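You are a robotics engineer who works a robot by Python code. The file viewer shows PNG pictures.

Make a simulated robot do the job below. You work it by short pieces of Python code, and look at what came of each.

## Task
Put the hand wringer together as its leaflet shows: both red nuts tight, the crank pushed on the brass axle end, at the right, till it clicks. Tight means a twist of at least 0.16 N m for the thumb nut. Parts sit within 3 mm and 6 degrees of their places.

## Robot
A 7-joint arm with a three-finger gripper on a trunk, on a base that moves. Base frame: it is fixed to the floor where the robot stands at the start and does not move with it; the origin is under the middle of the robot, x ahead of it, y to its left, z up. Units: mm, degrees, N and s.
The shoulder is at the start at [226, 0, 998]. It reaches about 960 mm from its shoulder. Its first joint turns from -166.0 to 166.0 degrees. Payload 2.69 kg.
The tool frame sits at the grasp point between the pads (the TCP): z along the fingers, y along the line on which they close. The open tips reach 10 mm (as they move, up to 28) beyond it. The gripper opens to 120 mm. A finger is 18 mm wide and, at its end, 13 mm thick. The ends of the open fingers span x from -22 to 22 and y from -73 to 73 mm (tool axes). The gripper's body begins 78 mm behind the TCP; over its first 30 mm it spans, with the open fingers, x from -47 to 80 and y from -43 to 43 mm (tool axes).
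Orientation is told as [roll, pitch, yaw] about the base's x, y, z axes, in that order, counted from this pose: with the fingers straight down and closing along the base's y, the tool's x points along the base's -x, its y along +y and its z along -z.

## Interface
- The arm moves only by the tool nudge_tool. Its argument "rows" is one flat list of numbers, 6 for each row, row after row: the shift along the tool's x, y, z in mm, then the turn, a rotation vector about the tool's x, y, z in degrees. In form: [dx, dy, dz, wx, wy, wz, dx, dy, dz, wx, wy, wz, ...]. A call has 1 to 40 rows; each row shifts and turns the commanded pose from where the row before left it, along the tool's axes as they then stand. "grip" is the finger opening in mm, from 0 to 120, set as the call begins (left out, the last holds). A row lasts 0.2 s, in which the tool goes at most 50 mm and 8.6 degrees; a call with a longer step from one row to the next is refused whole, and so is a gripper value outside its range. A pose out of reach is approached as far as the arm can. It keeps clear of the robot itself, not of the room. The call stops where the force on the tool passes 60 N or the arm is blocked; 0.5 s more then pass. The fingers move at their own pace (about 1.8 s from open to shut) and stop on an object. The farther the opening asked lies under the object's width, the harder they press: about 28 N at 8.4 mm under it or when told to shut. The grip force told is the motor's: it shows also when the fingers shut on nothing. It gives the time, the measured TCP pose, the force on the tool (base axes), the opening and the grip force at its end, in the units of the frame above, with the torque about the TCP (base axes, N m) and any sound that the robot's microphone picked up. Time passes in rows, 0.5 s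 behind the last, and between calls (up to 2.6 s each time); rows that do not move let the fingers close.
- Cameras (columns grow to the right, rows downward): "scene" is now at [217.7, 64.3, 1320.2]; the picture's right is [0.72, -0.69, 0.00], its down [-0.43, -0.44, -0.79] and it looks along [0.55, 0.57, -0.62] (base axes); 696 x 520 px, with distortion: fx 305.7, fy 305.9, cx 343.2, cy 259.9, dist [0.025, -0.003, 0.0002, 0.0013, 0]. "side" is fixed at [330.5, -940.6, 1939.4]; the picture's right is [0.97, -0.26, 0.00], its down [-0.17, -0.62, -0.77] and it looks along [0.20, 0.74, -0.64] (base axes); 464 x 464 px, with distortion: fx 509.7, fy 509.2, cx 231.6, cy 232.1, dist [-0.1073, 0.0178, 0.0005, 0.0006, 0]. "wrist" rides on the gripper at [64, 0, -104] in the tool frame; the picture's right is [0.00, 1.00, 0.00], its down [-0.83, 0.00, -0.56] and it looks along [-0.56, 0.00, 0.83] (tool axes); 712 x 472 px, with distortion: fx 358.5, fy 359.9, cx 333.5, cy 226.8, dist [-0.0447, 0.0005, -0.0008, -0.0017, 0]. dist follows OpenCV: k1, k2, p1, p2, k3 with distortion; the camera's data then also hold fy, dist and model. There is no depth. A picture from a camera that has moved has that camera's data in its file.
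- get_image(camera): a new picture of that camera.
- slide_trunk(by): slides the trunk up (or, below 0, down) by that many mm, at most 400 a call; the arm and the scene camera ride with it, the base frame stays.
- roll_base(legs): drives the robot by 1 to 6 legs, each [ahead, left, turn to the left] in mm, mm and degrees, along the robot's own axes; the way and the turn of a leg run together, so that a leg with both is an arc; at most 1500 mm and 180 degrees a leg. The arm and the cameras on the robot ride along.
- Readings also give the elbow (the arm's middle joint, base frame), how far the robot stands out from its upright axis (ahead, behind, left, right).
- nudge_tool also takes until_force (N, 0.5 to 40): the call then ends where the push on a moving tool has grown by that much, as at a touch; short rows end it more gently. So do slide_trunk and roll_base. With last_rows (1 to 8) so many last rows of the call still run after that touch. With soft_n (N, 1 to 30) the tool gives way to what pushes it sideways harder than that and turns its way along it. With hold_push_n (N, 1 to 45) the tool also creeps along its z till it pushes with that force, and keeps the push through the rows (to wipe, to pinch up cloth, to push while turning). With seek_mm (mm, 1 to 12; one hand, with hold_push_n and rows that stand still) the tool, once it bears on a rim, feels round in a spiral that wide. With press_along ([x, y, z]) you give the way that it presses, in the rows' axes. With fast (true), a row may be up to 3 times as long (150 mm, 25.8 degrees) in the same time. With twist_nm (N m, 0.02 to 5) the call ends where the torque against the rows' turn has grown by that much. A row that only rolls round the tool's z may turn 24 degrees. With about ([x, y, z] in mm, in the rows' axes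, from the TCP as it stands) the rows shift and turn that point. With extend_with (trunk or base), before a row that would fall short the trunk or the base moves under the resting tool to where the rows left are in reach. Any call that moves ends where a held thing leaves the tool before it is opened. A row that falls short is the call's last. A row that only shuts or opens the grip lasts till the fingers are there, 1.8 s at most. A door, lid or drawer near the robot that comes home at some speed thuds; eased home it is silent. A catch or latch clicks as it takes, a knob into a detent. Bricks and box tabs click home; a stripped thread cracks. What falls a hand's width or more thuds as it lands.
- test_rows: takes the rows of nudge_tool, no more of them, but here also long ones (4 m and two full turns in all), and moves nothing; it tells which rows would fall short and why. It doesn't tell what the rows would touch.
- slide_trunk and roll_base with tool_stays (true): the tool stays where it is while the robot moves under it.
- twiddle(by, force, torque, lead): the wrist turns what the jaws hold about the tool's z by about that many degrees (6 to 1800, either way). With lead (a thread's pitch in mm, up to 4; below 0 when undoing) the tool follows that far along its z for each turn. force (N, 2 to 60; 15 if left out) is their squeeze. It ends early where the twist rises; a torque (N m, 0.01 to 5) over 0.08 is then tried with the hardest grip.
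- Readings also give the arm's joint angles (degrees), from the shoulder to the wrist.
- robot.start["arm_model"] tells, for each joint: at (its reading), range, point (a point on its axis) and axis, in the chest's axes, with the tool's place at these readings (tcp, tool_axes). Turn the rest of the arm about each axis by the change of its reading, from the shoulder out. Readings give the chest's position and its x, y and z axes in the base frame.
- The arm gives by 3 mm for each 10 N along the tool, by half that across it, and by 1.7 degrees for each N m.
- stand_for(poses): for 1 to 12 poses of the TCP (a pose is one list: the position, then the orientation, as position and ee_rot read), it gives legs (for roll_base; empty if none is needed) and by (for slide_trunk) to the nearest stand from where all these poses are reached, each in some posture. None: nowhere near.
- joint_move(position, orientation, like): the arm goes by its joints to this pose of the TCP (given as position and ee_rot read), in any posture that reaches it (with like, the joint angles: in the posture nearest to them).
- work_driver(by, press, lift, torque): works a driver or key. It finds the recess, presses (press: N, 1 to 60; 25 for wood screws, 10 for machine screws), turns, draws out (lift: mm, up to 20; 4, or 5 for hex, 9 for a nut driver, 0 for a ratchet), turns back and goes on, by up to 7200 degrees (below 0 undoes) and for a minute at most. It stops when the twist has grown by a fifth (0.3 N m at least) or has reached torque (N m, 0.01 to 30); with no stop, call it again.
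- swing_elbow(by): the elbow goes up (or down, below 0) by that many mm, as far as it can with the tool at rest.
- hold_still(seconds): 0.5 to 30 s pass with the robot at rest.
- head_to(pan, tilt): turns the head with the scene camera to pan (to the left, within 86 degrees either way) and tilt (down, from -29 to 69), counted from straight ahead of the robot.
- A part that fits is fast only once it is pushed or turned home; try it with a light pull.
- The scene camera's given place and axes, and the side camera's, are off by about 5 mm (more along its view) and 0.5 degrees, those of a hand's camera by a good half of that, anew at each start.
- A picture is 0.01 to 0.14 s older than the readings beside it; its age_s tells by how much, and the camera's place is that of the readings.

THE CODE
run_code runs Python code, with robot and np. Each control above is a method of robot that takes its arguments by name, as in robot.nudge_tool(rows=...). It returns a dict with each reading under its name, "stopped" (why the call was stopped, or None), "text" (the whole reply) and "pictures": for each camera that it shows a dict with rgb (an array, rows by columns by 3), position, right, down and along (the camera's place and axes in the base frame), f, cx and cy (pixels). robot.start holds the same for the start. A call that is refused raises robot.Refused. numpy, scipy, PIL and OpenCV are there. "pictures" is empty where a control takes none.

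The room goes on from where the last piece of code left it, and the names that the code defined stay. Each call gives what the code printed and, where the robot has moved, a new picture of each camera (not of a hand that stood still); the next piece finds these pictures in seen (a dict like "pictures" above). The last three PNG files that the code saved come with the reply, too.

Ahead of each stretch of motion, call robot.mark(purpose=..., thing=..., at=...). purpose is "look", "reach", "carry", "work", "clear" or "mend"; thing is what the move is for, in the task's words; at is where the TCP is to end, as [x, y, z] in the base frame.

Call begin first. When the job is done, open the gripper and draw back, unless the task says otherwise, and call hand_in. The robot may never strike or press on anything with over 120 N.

Request:
begin()

```text
The code runs in /workdir/runs/start0.
t: 0.0
position: [570.9, 55.6, 1000.3]
ee_rot: [0.1, 0.0, 0.0]
force: [-0.4, -0.5, -0.4]
wrist_torque: [-0.01, 0.02, -0.01]
finger_gap: 120.0
finger_force: 0.1
joint angles: [54.9, 106.3, -59.6, 119.6, -59.7, 106.5, -106.3]
elbow: [447.9, -260.5, 1115.8]
trunk travel left (down, up): [-575.0, 38.0]
robot x, y, heading: [1.9, -1.7, -0.4]
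stands out: [618.0, 306.0, 306.0, 327.0]
chest position: [125.3, -0.5, 998.0]
chest axes: [[1.0, 0.0, 0.0], [0.0, 1.0, 0.0], [0.0, 0.0, 1.0]]
head pan, tilt: [46.1, 38.0]
at 0 s; pictures: scene, wrist, side
```

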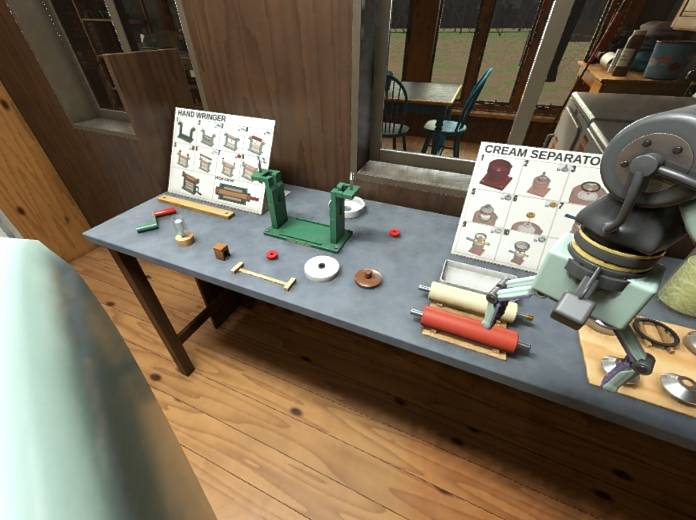

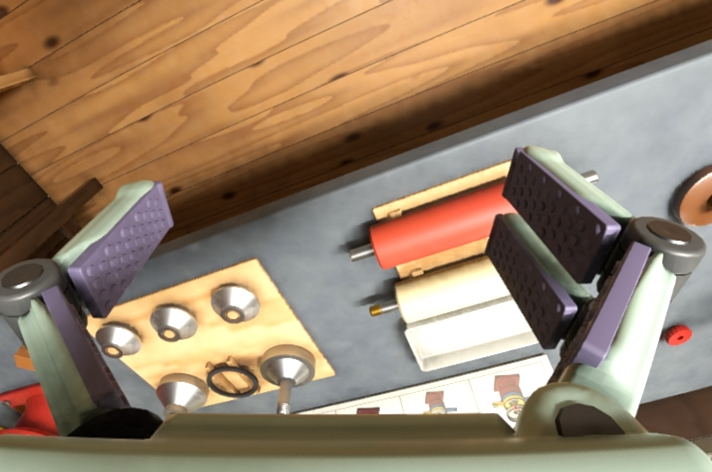

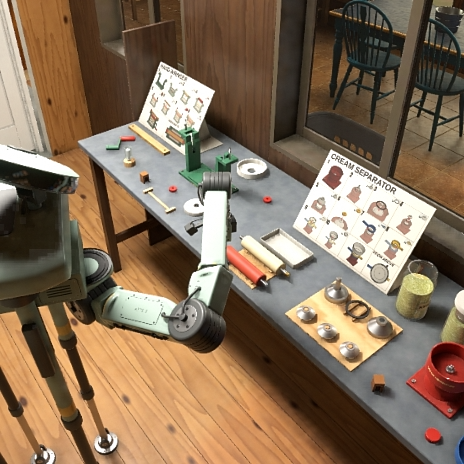

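```python
from PIL import Image
import cv2
print(robot.start.keys())
for k,v in robot.start.items():
    if k not in('pictures',): print(k, v)
for c,p in robot.start['pictures'].items():
    print(c,{k:v for k,v in p.items() if k!='rgb'})
def crop(img,box,s,name):
    x0,y0,x1,y1=box
    im=Image.fromarray(img[y0:y1,x0:x1]).resize((int((x1-x0)*s),int((y1-y0)*s)),Image.LANCZOS); im.save(name)
P=robot.start['pictures']
crop(P['scene']['rgb'],(150,95,290,225),7,'a.png')
crop(P['scene']['rgb'],(120,160,420,310),4,'b.png')
crop(P['side']['rgb'],(90,50,330,300),4,'c.png')
```

```text
dict_keys(['stopped', 'text', 't', 'position', 'ee_rot', 'force', 'wrist_torque', 'finger_gap', 'finger_force', 'joint angles', 'elbow', 'trunk travel left (down, up)', 'robot x, y, heading', 'stands out', 'chest position', 'chest axes', 'head pan, tilt', 'pictures', 'arm_model'])
stopped None
text t: 0.0
position: [570.9, 55.6, 1000.3]
ee_rot: [0.1, 0.0, 0.0]
force: [-0.4, -0.5, -0.4]
wrist_torque: [-0.01, 0.02, -0.01]
finger_gap: 120.0
finger_force: 0.1
joint angles: [54.9, 106.3, -59.6, 119.6, -59.7, 106.5, -106.3]
elbow: [447.9, -260.5, 1115.8]
trunk travel left (down, up): [-575.0, 38.0]
robot x, y, heading: [1.9, -1.7, -0.4]
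stands out: [618.0, 306.0, 306.0, 327.0]
chest position: [125.3, -0.5, 998.0]
chest axes: [[1.0, 0.0, 0.0], [0.0, 1.0, 0.0], [0.0, 0.0, 1.0]]
head pan, tilt: [46.1, 38.0]
t 0.0
position [570.9, 55.6, 1000.3]
ee_rot [0.1, 0.0, 0.0]
force [-0.4, -0.5, -0.4]
wrist_torque [-0.01, 0.02, -0.01]
finger_gap 120.0
finger_force 0.1
joint angles [54.9, 106.3, -59.6, 119.6, -59.7, 106.5, -106.3]
elbow [447.9, -260.5, 1115.8]
trunk travel left (down, up) [-575.0, 38.0]
robot x, y, heading [1.9, -1.7, -0.4]
stands out [618.0, 306.0, 306.0, 327.0]
chest position [125.3, -0.5, 998.0]
chest axes [[1.0, 0.0, 0.0], [0.0, 1.0, 0.0], [0.0, 0.0, 1.0]]
head pan, tilt [46.1, 38.0]
arm_model {'at': [54.9, 106.26, -59.56, 119.65, -59.7, 106.51, -106.29], 'range': [[-164.0, 164.0], [-66.0, 124.0], [-147.0, 147.0], [2.0, 147.0], [-164.0, 164.0], [-115.0, 115.0], [-172.0, 172.0]], 'point': [[100.0, 0.0, 100.0], [100.0, 0.0, 0.0], [159.6, -84.8, 30.2], [320.7, -261.2, 117.9], [379.5, -168.6, 167.8], [445.4, 56.7, 237.3], [445.4, 56.7, 167.3]], 'axis': [[0.0, 0.0, -1.0], [-0.8182, -0.575, 0.0], [0.552, -0.7855, 0.28], [-0.5533, -0.0938, 0.8277], [0.2691, 0.9202, 0.2842], [-0.9598, 0.2807, -0.0002], [0.0002, 0.0, -1.0]], 'slides': [False, False, False, False, False, False, False], 'tcp': [445.5, 56.7, 1.9], 'tool_axes': [[-1.0, 0.0003, -0.0002], [0.0003, 1.0, 0.0], [0.0002, 0.0, -1.0]]}
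scene {'position': array([ 217.7,   64.3, 1320.2]), 'right': array([ 0.721 , -0.6929,  0.    ]), 'down': array([-0.4262, -0.4435, -0.7884]), 'along': array([ 0.5463,  0.5685, -0.6151]), 'f': 305.7, 'cx': 343.2, 'cy': 259.9, 'fy': 305.9, 'dist': array([ 0.025 , -0.003 ,  0.0002,  0.0013,  0.    ]), 'model': 'radial', 'age_s': 0.116}
wrist {'position': array([ 508.4,   55.7, 1103.3]), 'right': array([-3.5e-03,  1.0e+00, -2.0e-04]), 'down': array([0.8301, 0.003 , 0.5575]), 'along': array([ 0.5575,  0.0018, -0.8301]), 'f': 358.5, 'cx': 333.5, 'cy': 226.8, 'fy': 359.9, 'dist': array([-0.0447,  0.0005, -0.0008, -0.0017,  0.    ]), 'model': 'radial', 'age_s': 0.115}
side {'position': array([ 330.5, -940.6, 1939.4]), 'right': array([ 0.9653, -0.261 ,  0.    ]), 'down': array([-0.1664, -0.6153, -0.7705]), 'along': array([ 0.2011,  0.7438, -0.6374]), 'f': 509.7, 'cx': 231.6, 'cy': 232.1, 'fy': 509.2, 'dist': array([-0.1073,  0.0178,  0.0005,  0.0006,  0.    ]), 'model': 'radial', 'age_s': 0.105}
at 0 s; pictures: a.png, b.png, c.png
```

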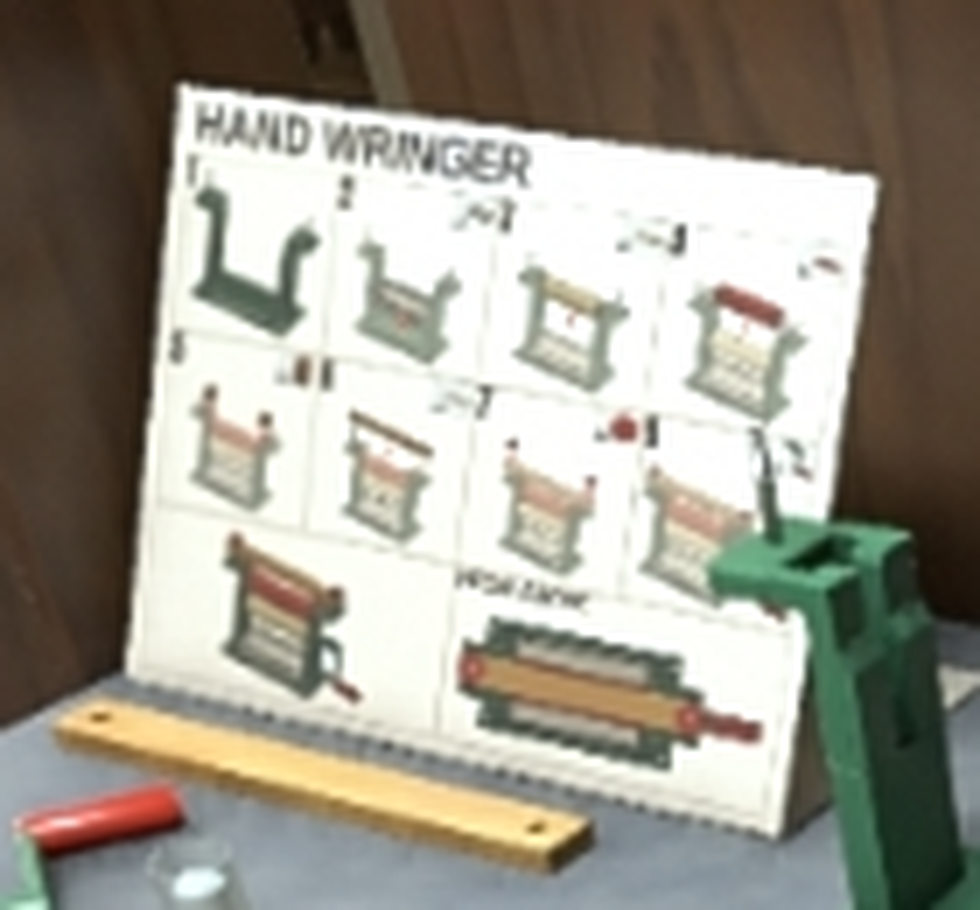

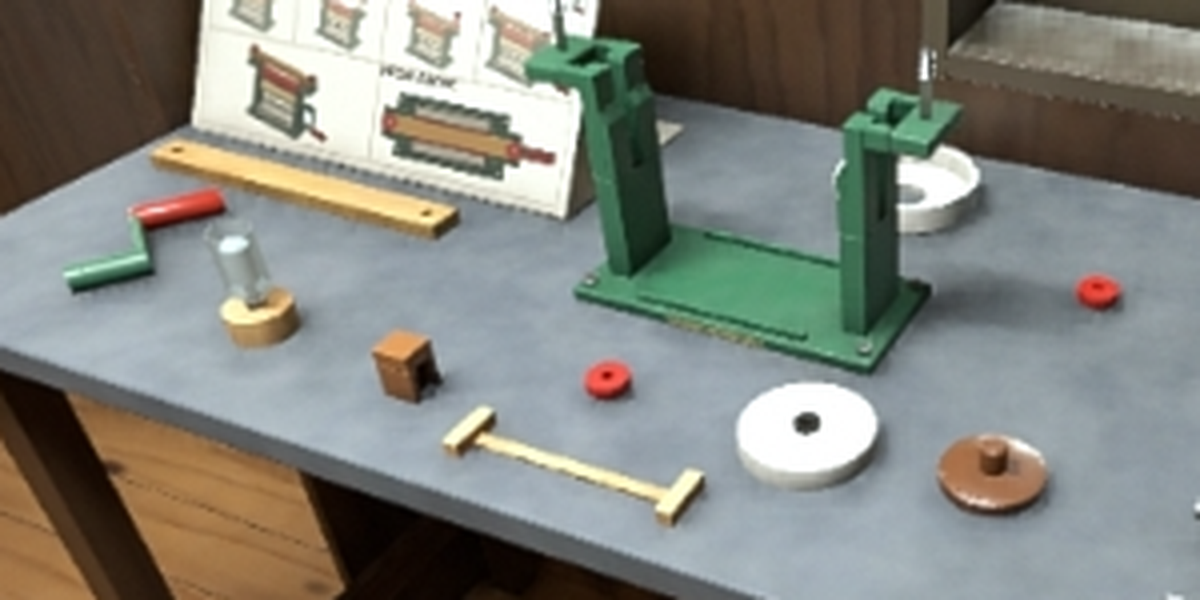

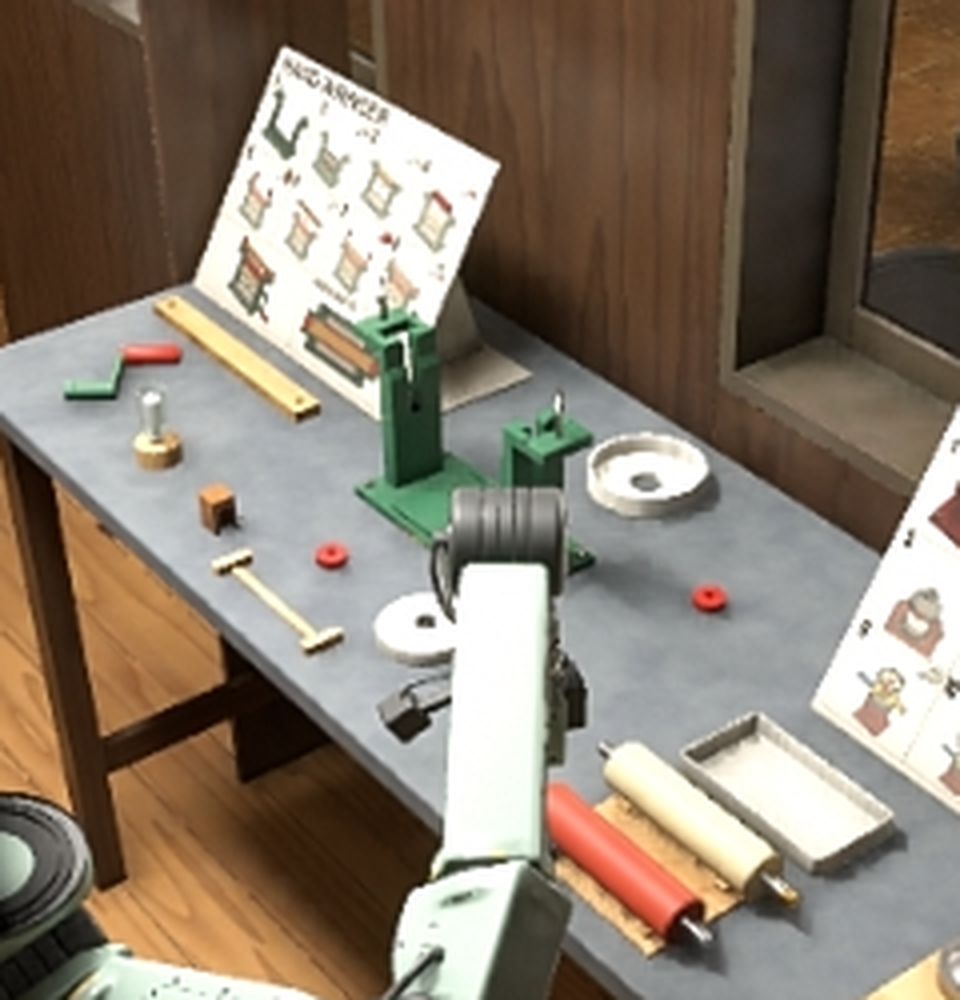

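```python
from scipy.spatial.transform import Rotation as Rot
np.set_printoptions(precision=1,suppress=True,linewidth=160)
def Kof(p): return np.array([[p['f'],0,p['cx']],[0,p['fy'],p['cy']],[0,0,1.]])
def Rof(p):
    M=np.array([p['right'],p['down'],p['along']],float); U,_,V=np.linalg.svd(M); return U@V
def ray(p,uv):
    n=cv2.undistortPoints(np.array([[uv]],float),Kof(p),np.array(p['dist'],float))[0,0]
    d=Rof(p).T@np.array([n[0],n[1],1.]); return np.array(p['position'],float),d/np.linalg.norm(d)
def onz(p,uv,z):
    o,d=ray(p,uv); return o+d*(z-o[2])/d[2]
def onplane(p,uv,P0,n):
    o,d=ray(p,uv); n=np.array(n,float); return o+d*((np.array(P0)-o)@n)/(d@n)
def proj(p,X):
    X=np.atleast_2d(np.array(X,float)); Xc=(X-p['position'])@Rof(p).T
    uv,_=cv2.projectPoints(Xc,np.zeros(3),np.zeros(3),Kof(p),np.array(p['dist'],float)); return uv[:,0]
def tri(*obs):
    A=np.zeros((3,3));b=np.zeros(3);rs=[]
    for p,uv in obs:
        o,d=ray(p,uv);M=np.eye(3)-np.outer(d,d);A+=M;b+=M@o;rs.append((o,M))
    X=np.linalg.solve(A,b); return X,[round(float(np.linalg.norm(M@(X-o))),1) for o,M in rs]
def avg(cam,n=8):
    ims=[];p=None
    for i in range(n):
        p=robot.get_image(camera=cam)['pictures'][cam]; ims.append(p['rgb'].astype(float))
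    p=dict(p); p['rgb']=np.clip(np.mean(ims,0),0,255).astype(np.uint8); return p
def zoom(p,box,s,name,grid=10,pts=None):
    from PIL import ImageDraw
    img=p['rgb'] if isinstance(p,dict) else p
    x0,y0,x1,y1=box
    im=Image.fromarray(img[y0:y1,x0:x1]).resize((int((x1-x0)*s),int((y1-y0)*s)),Image.BICUBIC)
    d=ImageDraw.Draw(im)
    if grid:
        for x in range((x0//grid+1)*grid,x1,grid):
            X=(x-x0+.5)*s; d.line([X,0,X,6],fill=(255,255,0)); d.text((X+2,6),str(x),fill=(255,255,0))
        for y in range((y0//grid+1)*grid,y1,grid):
            Y=(y-y0+.5)*s; d.line([0,Y,6,Y],fill=(255,255,0)); d.text((8,Y-5),str(y),fill=(255,255,0))
    if pts is not None:
        for u,v in pts:
            X=(u-x0+.5)*s;Y=(v-y0+.5)*s; d.line([X-4,Y,X+4,Y],fill=(0,255,255)); d.line([X,Y-4,X,Y+4],fill=(0,255,255))
    im.save(name)
S0=avg('scene');D0=avg('side');W0=avg('wrist')
for n,a,b in [('nut1',(272,254.5),(172.7,188.5)),('nut2',(394.5,232.5),(267,199)),('block',(221,247),(144,174)),('bulb',(178.5,222),(128,150.5)),('white',(321.5,265.5),(196.5,205.5)),('brass',(531,318),(288,274)),('red axle',(529,347),(267,284)),('frameFL',(263.5,232.5),(179,172.5)),('tablecorner',(83,233),(78,141))]:
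    print(n,*tri((S0,a),(D0,b)))
zoom(D0,(280,250,464,464),5,'a.png',20)
zoom(S0,(390,230,560,380),6,'b.png',20)
zoom(W0,(0,130,712,430),2,'c.png',50)
```

```text
nut1 [531.5 664.  831.1] [0.3, 0.3]
nut2 [860.1 512.6 824.5] [0.3, 0.3]
block [435.1 742.9 863.4] [0.5, 0.5]
bulb [392.3 883.5 894.7] [1.0, 1.0]
white [597.9 539.8 827.5] [1.2, 1.2]
brass [794.1 105.8 834.3] [0.6, 0.6]
red axle [717.3  81.  834.7] [1.0, 1.0]
frameFL [576.5 777.4 826.3] [1.3, 1.3]
tablecorner [ 193.2 1135.4  831.4] [5.3, 5.3]
at 0 s; pictures: a.png, b.png, c.png
```

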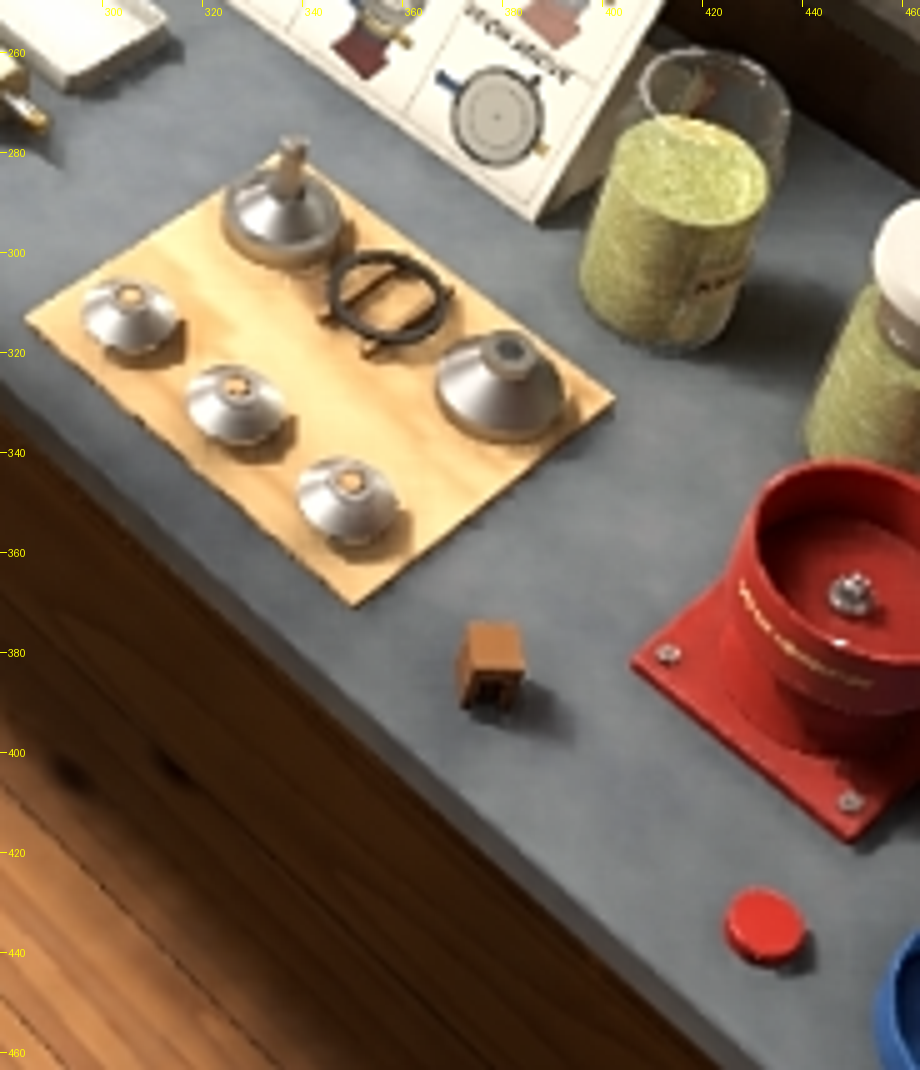

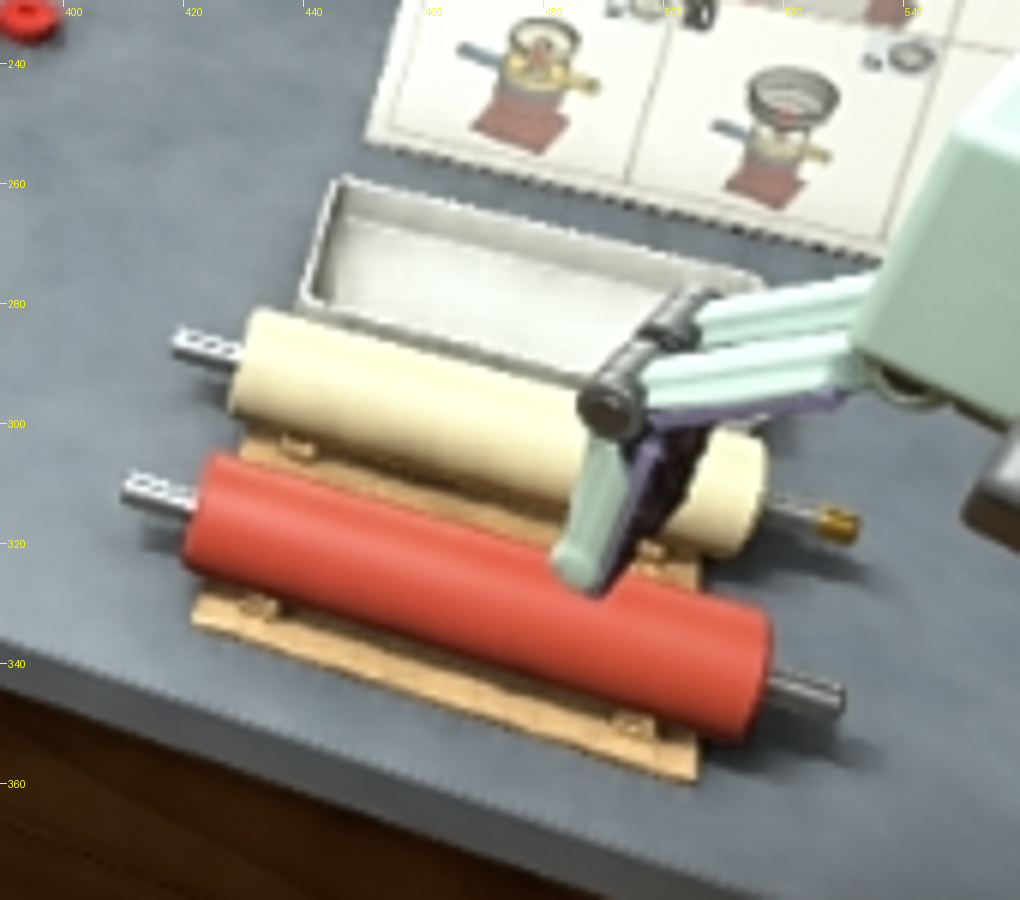

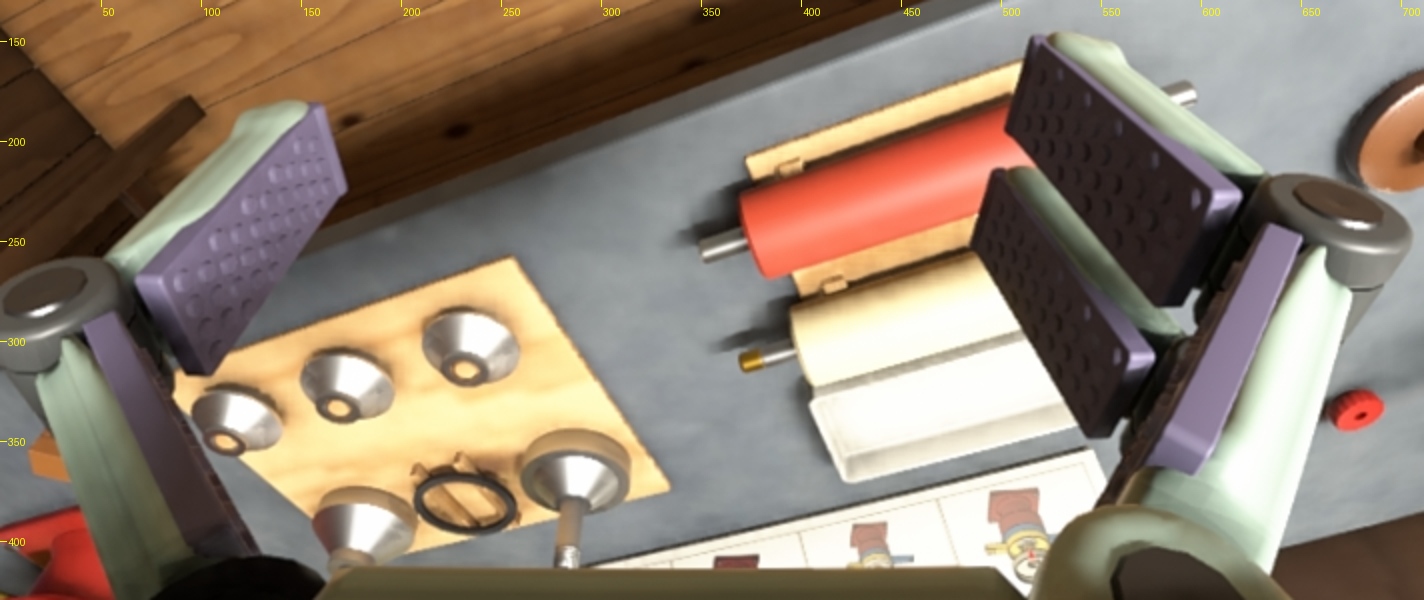

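```python
from PIL import ImageDraw
def ortho(p,z,xr,yr,s,name=None,grid=100):
    # picture: up = +x, left = +y
    xs=np.arange(xr[1],xr[0],-1/s); ys=np.arange(yr[1],yr[0],-1/s)
    YY,XX=np.meshgrid(ys,xs); X=np.stack([XX.ravel(),YY.ravel(),np.full(XX.size,z)],1)
    Xc=(X-p['position'])@Rof(p).T; n=Xc[:,:2]/Xc[:,2:]; d=p['dist']; r2=(n**2).sum(1)
    rad=1+d[0]*r2+d[1]*r2**2
    u=n[:,0]*rad+2*d[2]*n[:,0]*n[:,1]+d[3]*(r2+2*n[:,0]**2); v=n[:,1]*rad+d[2]*(r2+2*n[:,1]**2)+2*d[3]*n[:,0]*n[:,1]
    u=u*p['f']+p['cx']; v=v*p['fy']+p['cy']; u[Xc[:,2]<1]=-10
    im=cv2.remap(p['rgb'],u.reshape(XX.shape).astype(np.float32),v.reshape(XX.shape).astype(np.float32),cv2.INTER_CUBIC)
    im=Image.fromarray(im); dr=ImageDraw.Draw(im)
    for x in np.arange(np.ceil(xr[0]/grid)*grid,xr[1],grid):
        dr.text((2,(xr[1]-x)*s-5),'%d'%x,fill=(255,255,0))
        for y in np.arange(np.ceil(yr[0]/grid)*grid,yr[1],grid):
            U=(yr[1]-y)*s;V=(xr[1]-x)*s; dr.line([U-3,V,U+3,V],fill=(0,255,255)); dr.line([U,V-3,U,V+3],fill=(0,255,255))
    for y in np.arange(np.ceil(yr[0]/grid)*grid,yr[1],grid): dr.text(((yr[1]-y)*s-8,2),'%d'%y,fill=(255,255,0))
    if name: im.save(name)
    return im
ortho(S0,815,(100,1300),(-300,1300),0.9,'a.png')
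ortho(D0,815,(100,1400),(-700,1300),0.75,'b.png')
for uv in [(83,233),(300,315),(450,365),(690,433)]: print(onz(S0,uv,815))
for uv in [(78,141),(280,328),(420,455)]: print(onz(D0,uv,815))
```

```text
[ 196.9 1163.4  815. ]
[463.2 455.8 815. ]
[589.6 165.4 815. ]
[ 750.2 -144.8  815. ]
[ 186.4 1172.9  815. ]
[706.2 -75.5 815. ]
[ 894.7 -524.6  815. ]
at 0 s; pictures: a.png, b.png
```

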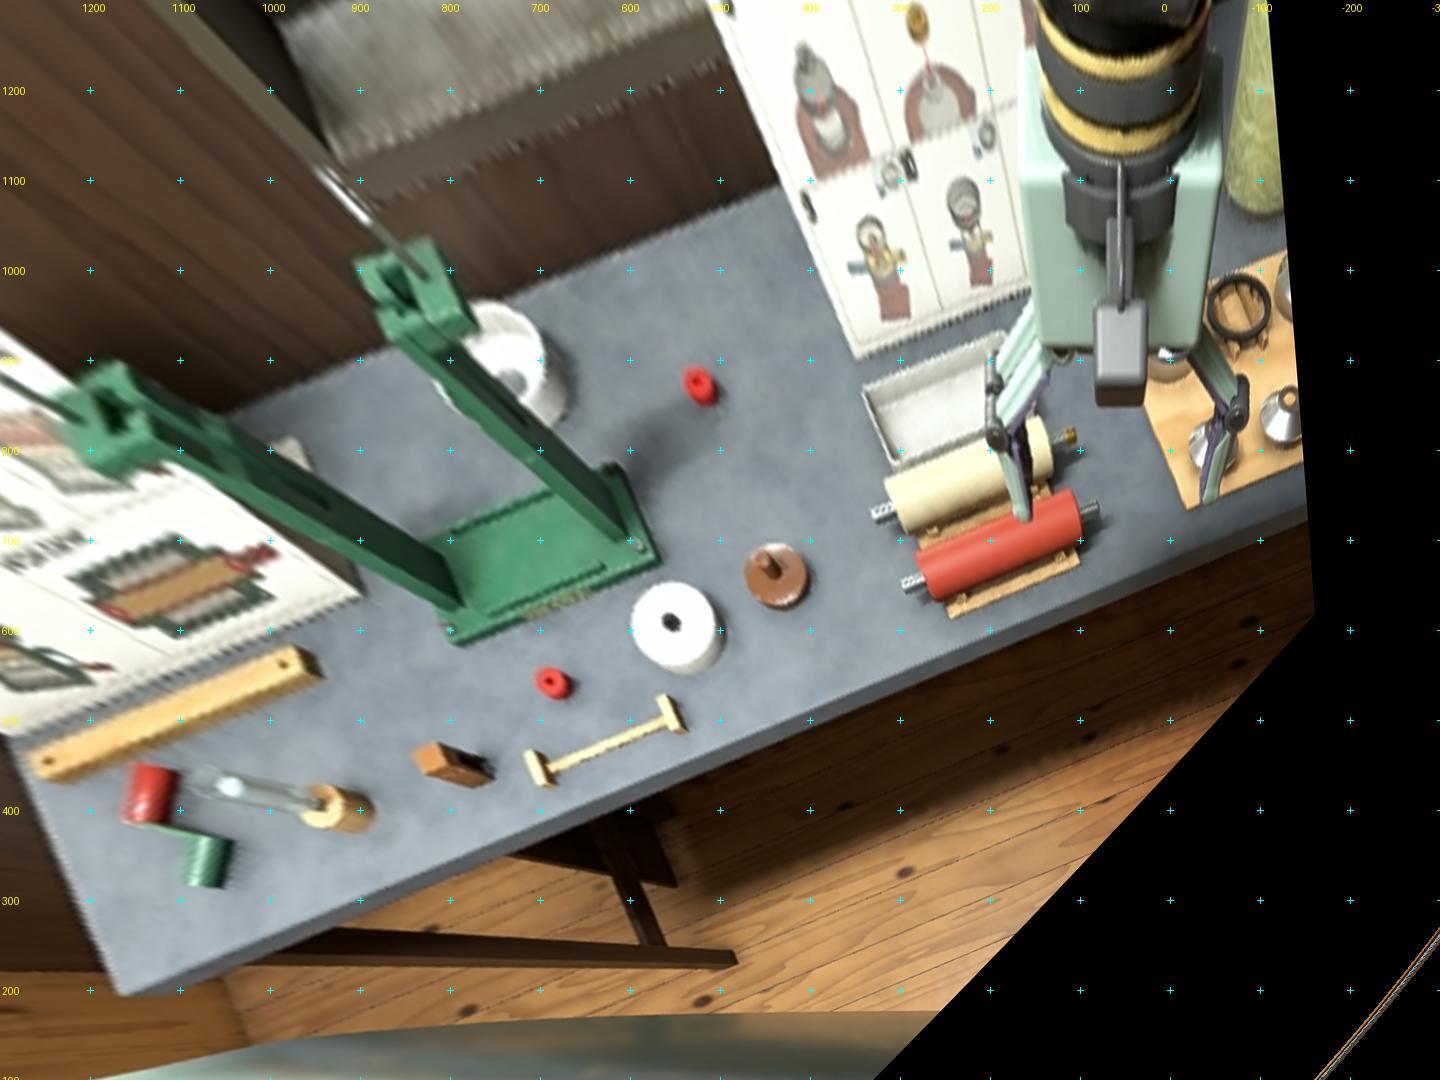

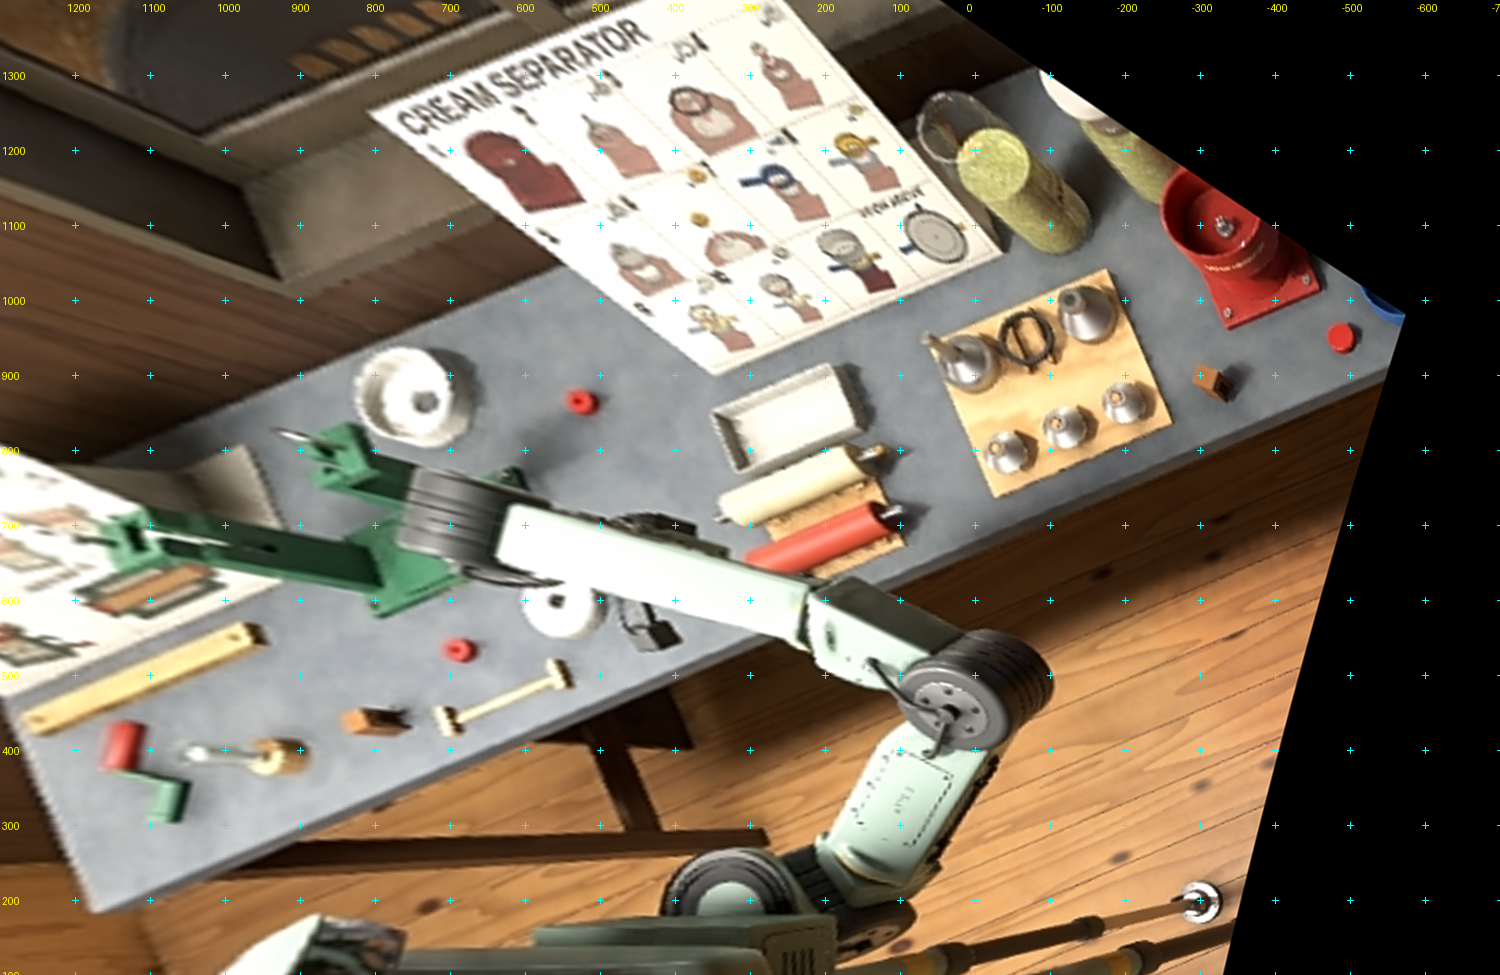

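```python
zoom(S0,(240,155,370,265),9,'a.png',10)
zoom(D0,(170,115,250,200),11,'b.png',10)
zoom(D0,(220,220,320,295),11,'c.png',10)
```

```text
at 0 s; pictures: a.png, b.png, c.png
```

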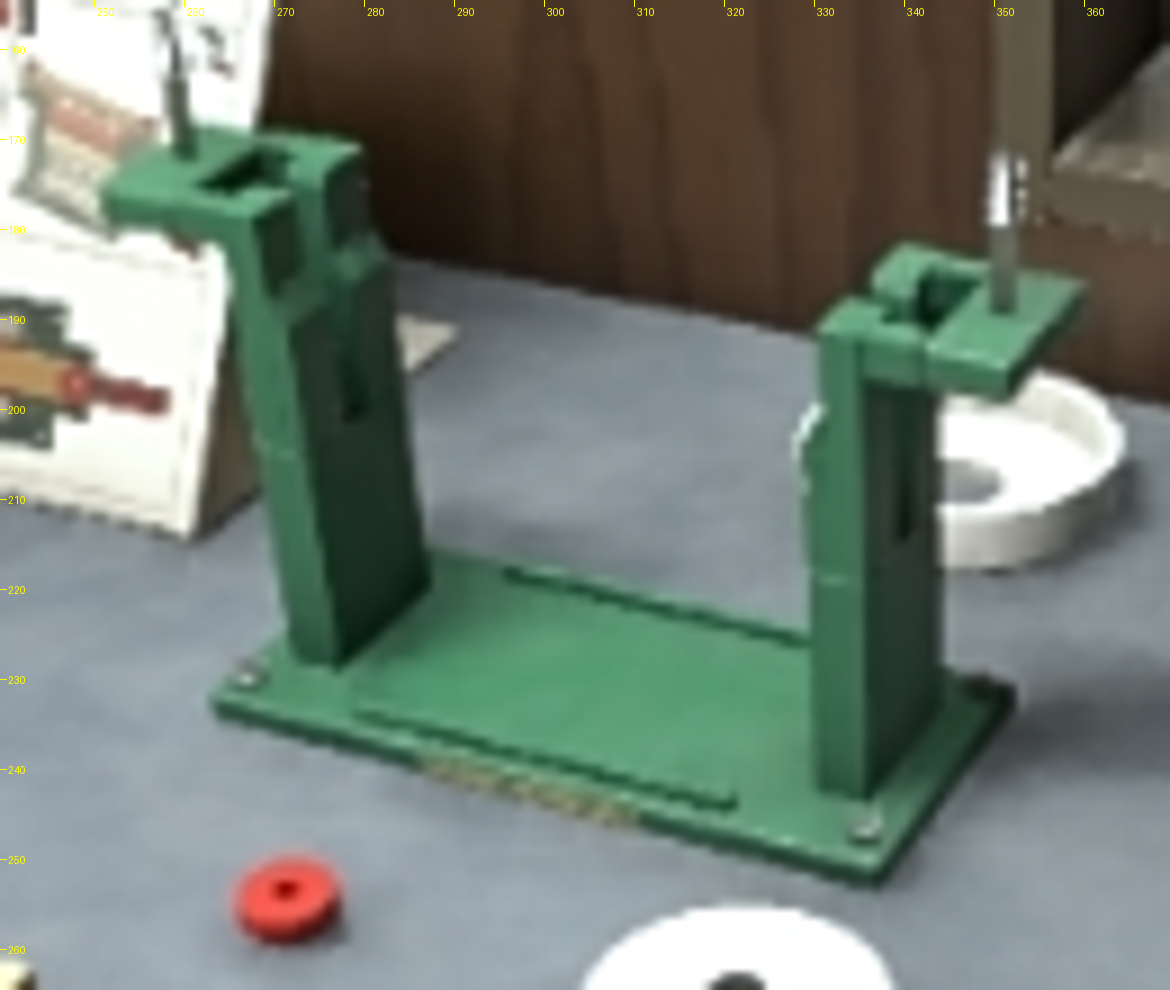

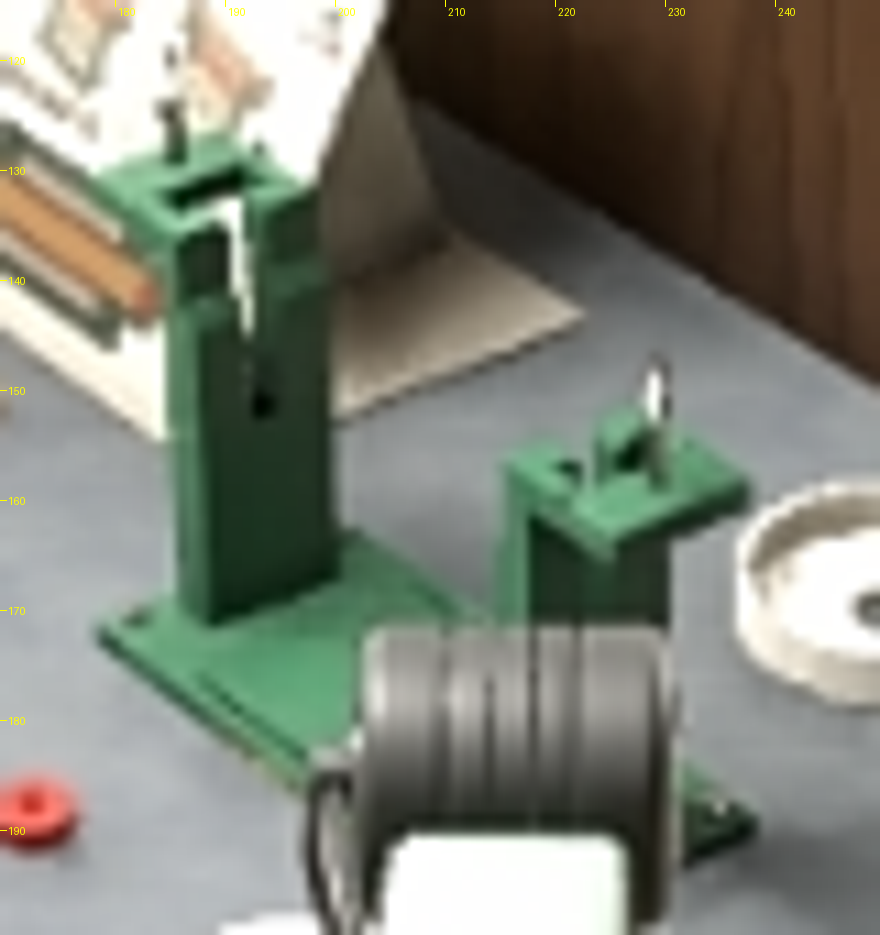

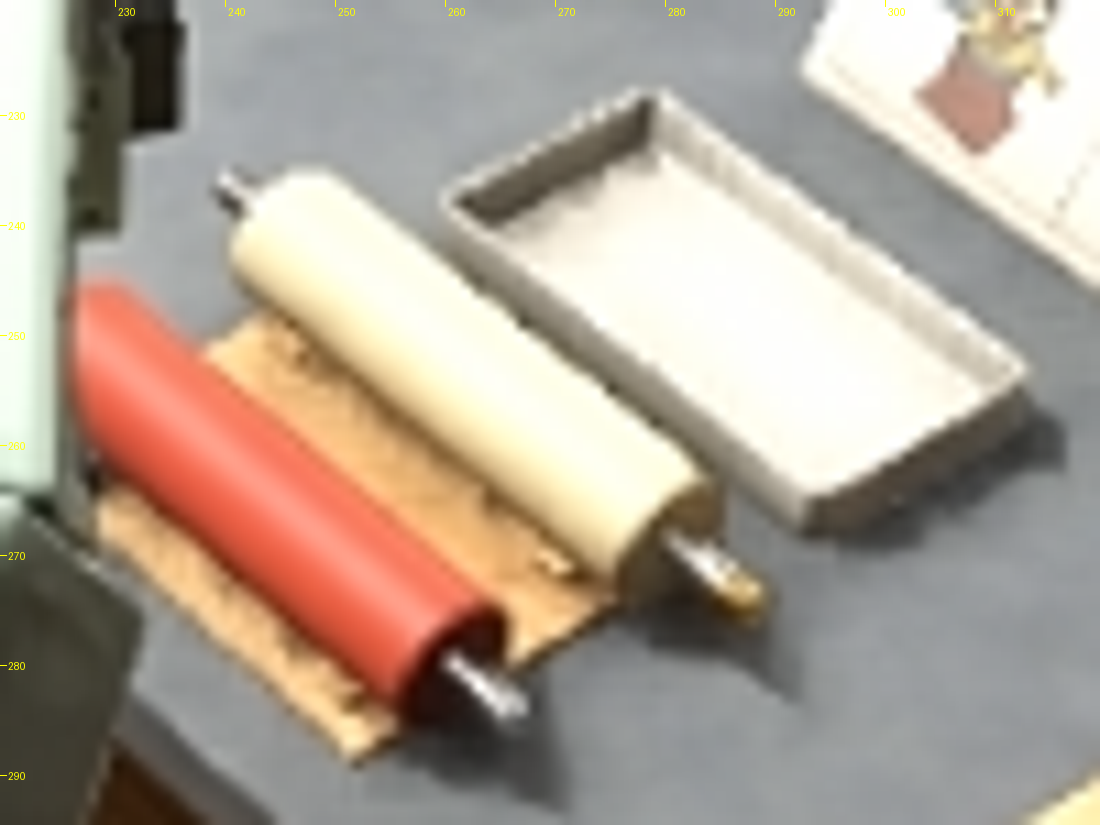

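```python
TH=np.radians(22.7)
RT=np.array([[np.cos(TH),-np.sin(TH),0],[np.sin(TH),np.cos(TH),0],[0,0,1]])
def T(X): return np.array(X,float)@RT      # base->table(u,v,z)
def B(U): return np.array(U,float)@RT.T
def z2(x0,y0,s): return lambda X,Y:(x0+X/s-.5,y0+Y/s-.5)
a=z2(240,155,9);b=z2(170,115,11);c=z2(220,220,11);sb=z2(390,230,6);w=z2(0,130,2)
for n,o in [('Lstud base',[(S0,a(185,155)),(D0,b(176,160))]),('Rstud base',[(S0,a(1003,312)),(D0,b(660,485))]),('Rstud top',[(S0,a(1008,155)),(D0,b(657,362))]),
 ('Lear FL',[(S0,a(103,188)),(D0,b(92,180))]),('Rear FR',[(S0,a(1010,372)),(D0,b(605,532))]),('Rear BR',[(S0,a(1086,285)),(D0,b(752,482))]),('Rpost FL top',[(S0,a(818,322)),(D0,b(503,462))]),
 ('Lpost FR top',[(S0,a(252,215)),(D0,b(176,252))]),('Lpost foot FR',[(S0,a(333,668)),(D0,b(208,628))]),('Lpost foot BR',[(S0,a(430,585)),(D0,b(342,578))]),('Lslot bottom',[(S0,a(352,420)),(D0,b(264,415))]),
 ('base FL',[(S0,a(210,695)),(D0,b(95,628))]),('base BR',[(S0,a(1018,690)),(D0,b(760,818))]),
 ('tray BL',[(S0,sb(337,175)),(D0,c(652,88))]),('tray FL',[(S0,sb(300,297)),(D0,c(442,203))]),('tray BR',[(W0,w(845,482)),(D0,c(1028,368))]),('tray FR',[(W0,w(810,402)),(D0,c(803,502))]),
 ('cream L',[(S0,sb(175,343)),(D0,c(220,185))]),('cream R',[(S0,sb(855,527)),(D0,c(757,603)),(W0,w(740,363))]),('cream body R',[(S0,sb(760,502)),(D0,c(668,535))]),
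 ('red L',[(S0,sb(125,487)),(W0,w(1195,92))]),('red R',[(S0,sb(843,700)),(D0,c(520,712)),(W0,w(700,252))]),('red body R',[(S0,sb(768,682)),(D0,c(448,657))]),
 ('board FR',[(S0,sb(697,775)),(D0,c(352,760)),(W0,w(745,158))])]:
    X,e=tri(*o);print(n,T(X),e)
```

```text
Lstud base [889.3 516.4 990.1] [1.7, 1.7]
Rstud base [895.3 244.6 985.2] [0.7, 0.7]
Rstud top [ 893.3  243.3 1031.9] [1.0, 1.0]
Lear FL [858.8 524.3 989.4] [1.3, 1.3]
Rear FR [861.1 228.9 986.6] [2.0, 2.0]
Rear BR [921.2 229.3 984.7] [0.2, 0.2]
Rpost FL top [862.6 286.2 987.4] [0.3, 0.3]
Lpost FR top [854.4 465.9 990.2] [1.2, 1.2]
Lpost foot FR [859.  466.8 832.3] [0.1, 0.1]
Lpost foot BR [917.2 465.1 832.5] [0.4, 0.4]
Lslot bottom [888.1 466.7 910. ] [0.9, 0.9]
base FL [826.8 492.3 833.2] [0.7, 0.7]
base BR [949.2 258.3 824. ] [0.2, 0.2]
tray BL [906.6 -18.4 833.6] [1.0, 1.0]
tray FL [821.6 -17.6 831. ] [1.9, 1.9]
tray BR [ 897.2 -192.5  839.2] [2.8, 2.8]
tray FR [ 807.7 -192.4  841.8] [0.8, 0.8]
cream L [765.4  21.4 840.4] [1.3, 1.3]
cream R [ 770.2 -213.8  838.3] [4.6, 0.8, 5.1]
cream body R [ 767.4 -179.2  841.2] [0.2, 0.2]
red L [710.1  24.  815.5] [0.7, 0.7]
red R [ 689.2 -206.2  840.3] [4.3, 0.4, 4.6]
red body R [ 684.8 -179.9  843.3] [0.4, 0.4]
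board FR [ 661.5 -172.6  815.5] [4.8, 3.8, 5.3]
at 0 s; pictures: none, as the robot has not moved
```

```python
from scipy.spatial.transform import Slerp
R0=np.diag([-1.,1,-1])
def Rrpy(e): return Rot.from_euler('xyz',e,degrees=True).as_matrix()@R0
def rpy(R): return Rot.from_matrix(R@R0).as_euler('xyz',degrees=True)
def Rt(yaw,pitch=0,roll=0): return RT@Rrpy([roll,pitch,yaw])   # orientation given in bench axes
last=robot.start
def cur(): return np.array(last['position'],float),Rrpy(last['ee_rot'])
def show(r):
    p=np.array(r['position']);R=Rrpy(r['ee_rot'])
    print('t',r['t'],'uvz',T(p),'rpyT',rpy(RT.T@R),'F_T',T(r['force']),'M_T',np.round(T(r['wrist_torque']),2).tolist(),'gap',r['finger_gap'],r['finger_force'],'stop',r['stopped'])
    print('   joints',r['joint angles'],'elbowT',T(r['elbow']),[l for l in r['text'].split('\n') if l.split(':')[0] not in ('t','position','ee_rot','force','wrist_torque','finger_gap','finger_force','joint angles','elbow','trunk travel left (down, up)','robot x, y, heading','stands out','chest position','chest axes','head pan, tilt')])
def do(r):
    global last; last=r; show(r); return r
def plan(wps,v=35,w=7.5,blend=25,start=None,ease=True):
    # wps: list of (base position, R); rounded corners, eased ends
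    p0,Ra=start if start is not None else cur()
    ps=[p0]+[np.array(p,float) for p,_ in wps]; Rs=[Ra]
    for _,R in wps: Rs.append(Rs[-1] if R is None else R)
    d=[max(np.linalg.norm(ps[i+1]-ps[i])/v,np.degrees(Rot.from_matrix(Rs[i].T@Rs[i+1]).magnitude())/w,1e-3) for i in range(len(wps))]
    s=np.r_[0,np.cumsum(d)];L=s[-1]
    sl=Slerp(s,Rot.from_matrix(np.array(Rs)))
    f=lambda t:np.array([np.interp(t,s,np.array(ps)[:,k]) for k in range(3)]).T
    if ease and L>2:
        n=int(np.ceil(L+1.0));wt=np.ones(n);wt[0]=wt[-1]=.5
        if L>5: n=int(np.ceil(L+2));wt=np.ones(n);wt[0]=wt[-1]=.33;wt[1]=wt[-2]=.67
    else: n=max(1,int(np.ceil(L)));wt=np.ones(n)
    ts=np.minimum(np.cumsum(wt)/wt.sum()*L,L)
    out=[]
    for t in ts:
        h=min(blend/v,t,L-t)
        out.append((f(np.linspace(t-h,t+h,9)).mean(0),sl([t]).as_matrix()[0]))
    rows=[];p,R=p0,Ra
    for q,Q in out:
        rows+=list(R.T@(q-p))+list(Rot.from_matrix(R.T@Q).as_rotvec(degrees=True));p,R=q,Q
    return [float(x) for x in rows]
def go(wps,grip=None,v=35,w=7.5,blend=25,tail=0,ease=True,**kw):
    rows=plan([(B(p),R) for p,R in wps],v,w,blend,ease=ease)+[0.]*6*tail
    if grip is not None: kw['grip']=grip
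    return do(robot.nudge_tool(rows=rows,**kw))
def test(wps,**kw):
    r=robot.test_rows(rows=plan([(B(p),R) for p,R in wps],**kw)); print(r['text'])
def mark(purpose,thing,U): robot.mark(purpose=purpose,thing=thing,at=[float(x) for x in B(U)])
test([([830,-100,990],Rt(-93))])
# finger geometry from the wrist picture
p,R=cur()
for n,uv,x in [('thumb tip in',(161,182),9),('thumb tip out',(120,190),9),('thumb knuckle',(22,275),11),('thumb pad root',(82,269),9),('f1 tip',(517,148),22),('f1 knuckle',(669,233),24),('f1 knuckle out',(704,248),24)]:
    X=onplane(W0,uv,p+R[:,0]*x,R[:,0]);print(n,R.T@(X-p))
```

```text
every row is in reach
thumb tip in [  9.  -56.8   2.7]
thumb tip out [  9.  -67.9  -2.9]
thumb knuckle [ 11.  -68.  -45.8]
thumb pad root [  9.  -57.7 -41.2]
f1 tip [22.  57.   1.2]
f1 knuckle [ 24.   66.7 -47.5]
f1 knuckle out [ 24.   70.1 -52.4]
at 0 s; pictures: scene, wrist, side
```

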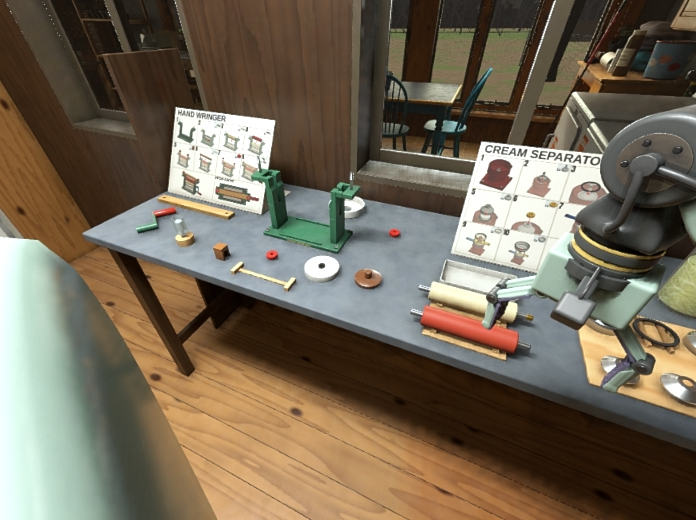

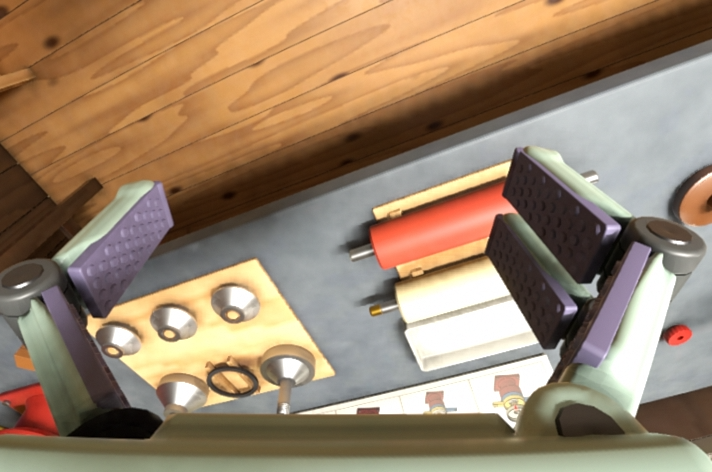

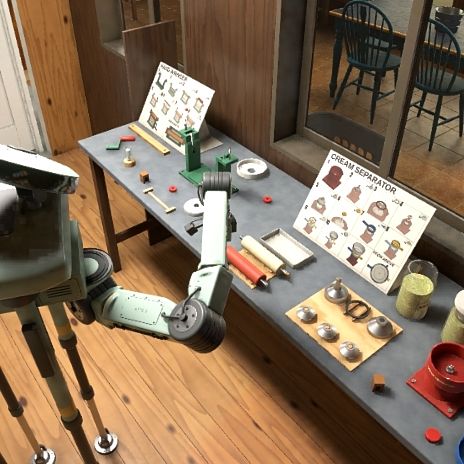

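```python
def leg_to(U,hd):
    x,y,h=last['robot x, y, heading'];d=B([U[0],U[1],0])[:2]-[x,y];th=hd-h;m=np.radians(h+th/2)
    k=np.sinc(np.radians(th/2)/np.pi)
    return [float((d[0]*np.cos(m)+d[1]*np.sin(m))/k),float((-d[0]*np.sin(m)+d[1]*np.cos(m))/k),float(th)]
mark('reach','drip tray',[830,-30,975])
r=go([([830,-30,975],Rt(-93))],grip=104)
W1=r['pictures']['wrist']
L=leg_to([265,220],23.5);print(L)
r=do(robot.roll_base(legs=[L],tool_stays=True));print(r['robot x, y, heading'],T([*r['robot x, y, heading'][:2],0]))
```

```text
t 2.9 uvz [830.1 -30.3 974.4] rpyT [  0.   -0.3 -93.1] F_T [-0.2  0.3  0.8] M_T [-0.02, -0.0, 0.02] gap 103.9 0.0 stop None
   joints [3.6, 113.6, -93.3, 59.7, -68.1, 99.3, -52.4] elbowT [ 522.  -202.5 1138.3] ["joints allow a turn about the tool's z of: [230.0, -120.0]"]
Traceback (most recent call last):
  File "code7", line 8, in <module>
    W1=r['pictures']['wrist']
       ~~~~~~~~~~~~~^^^^^^^^^
KeyError: 'wrist'
at 3 s; pictures: scene, wrist, side
```

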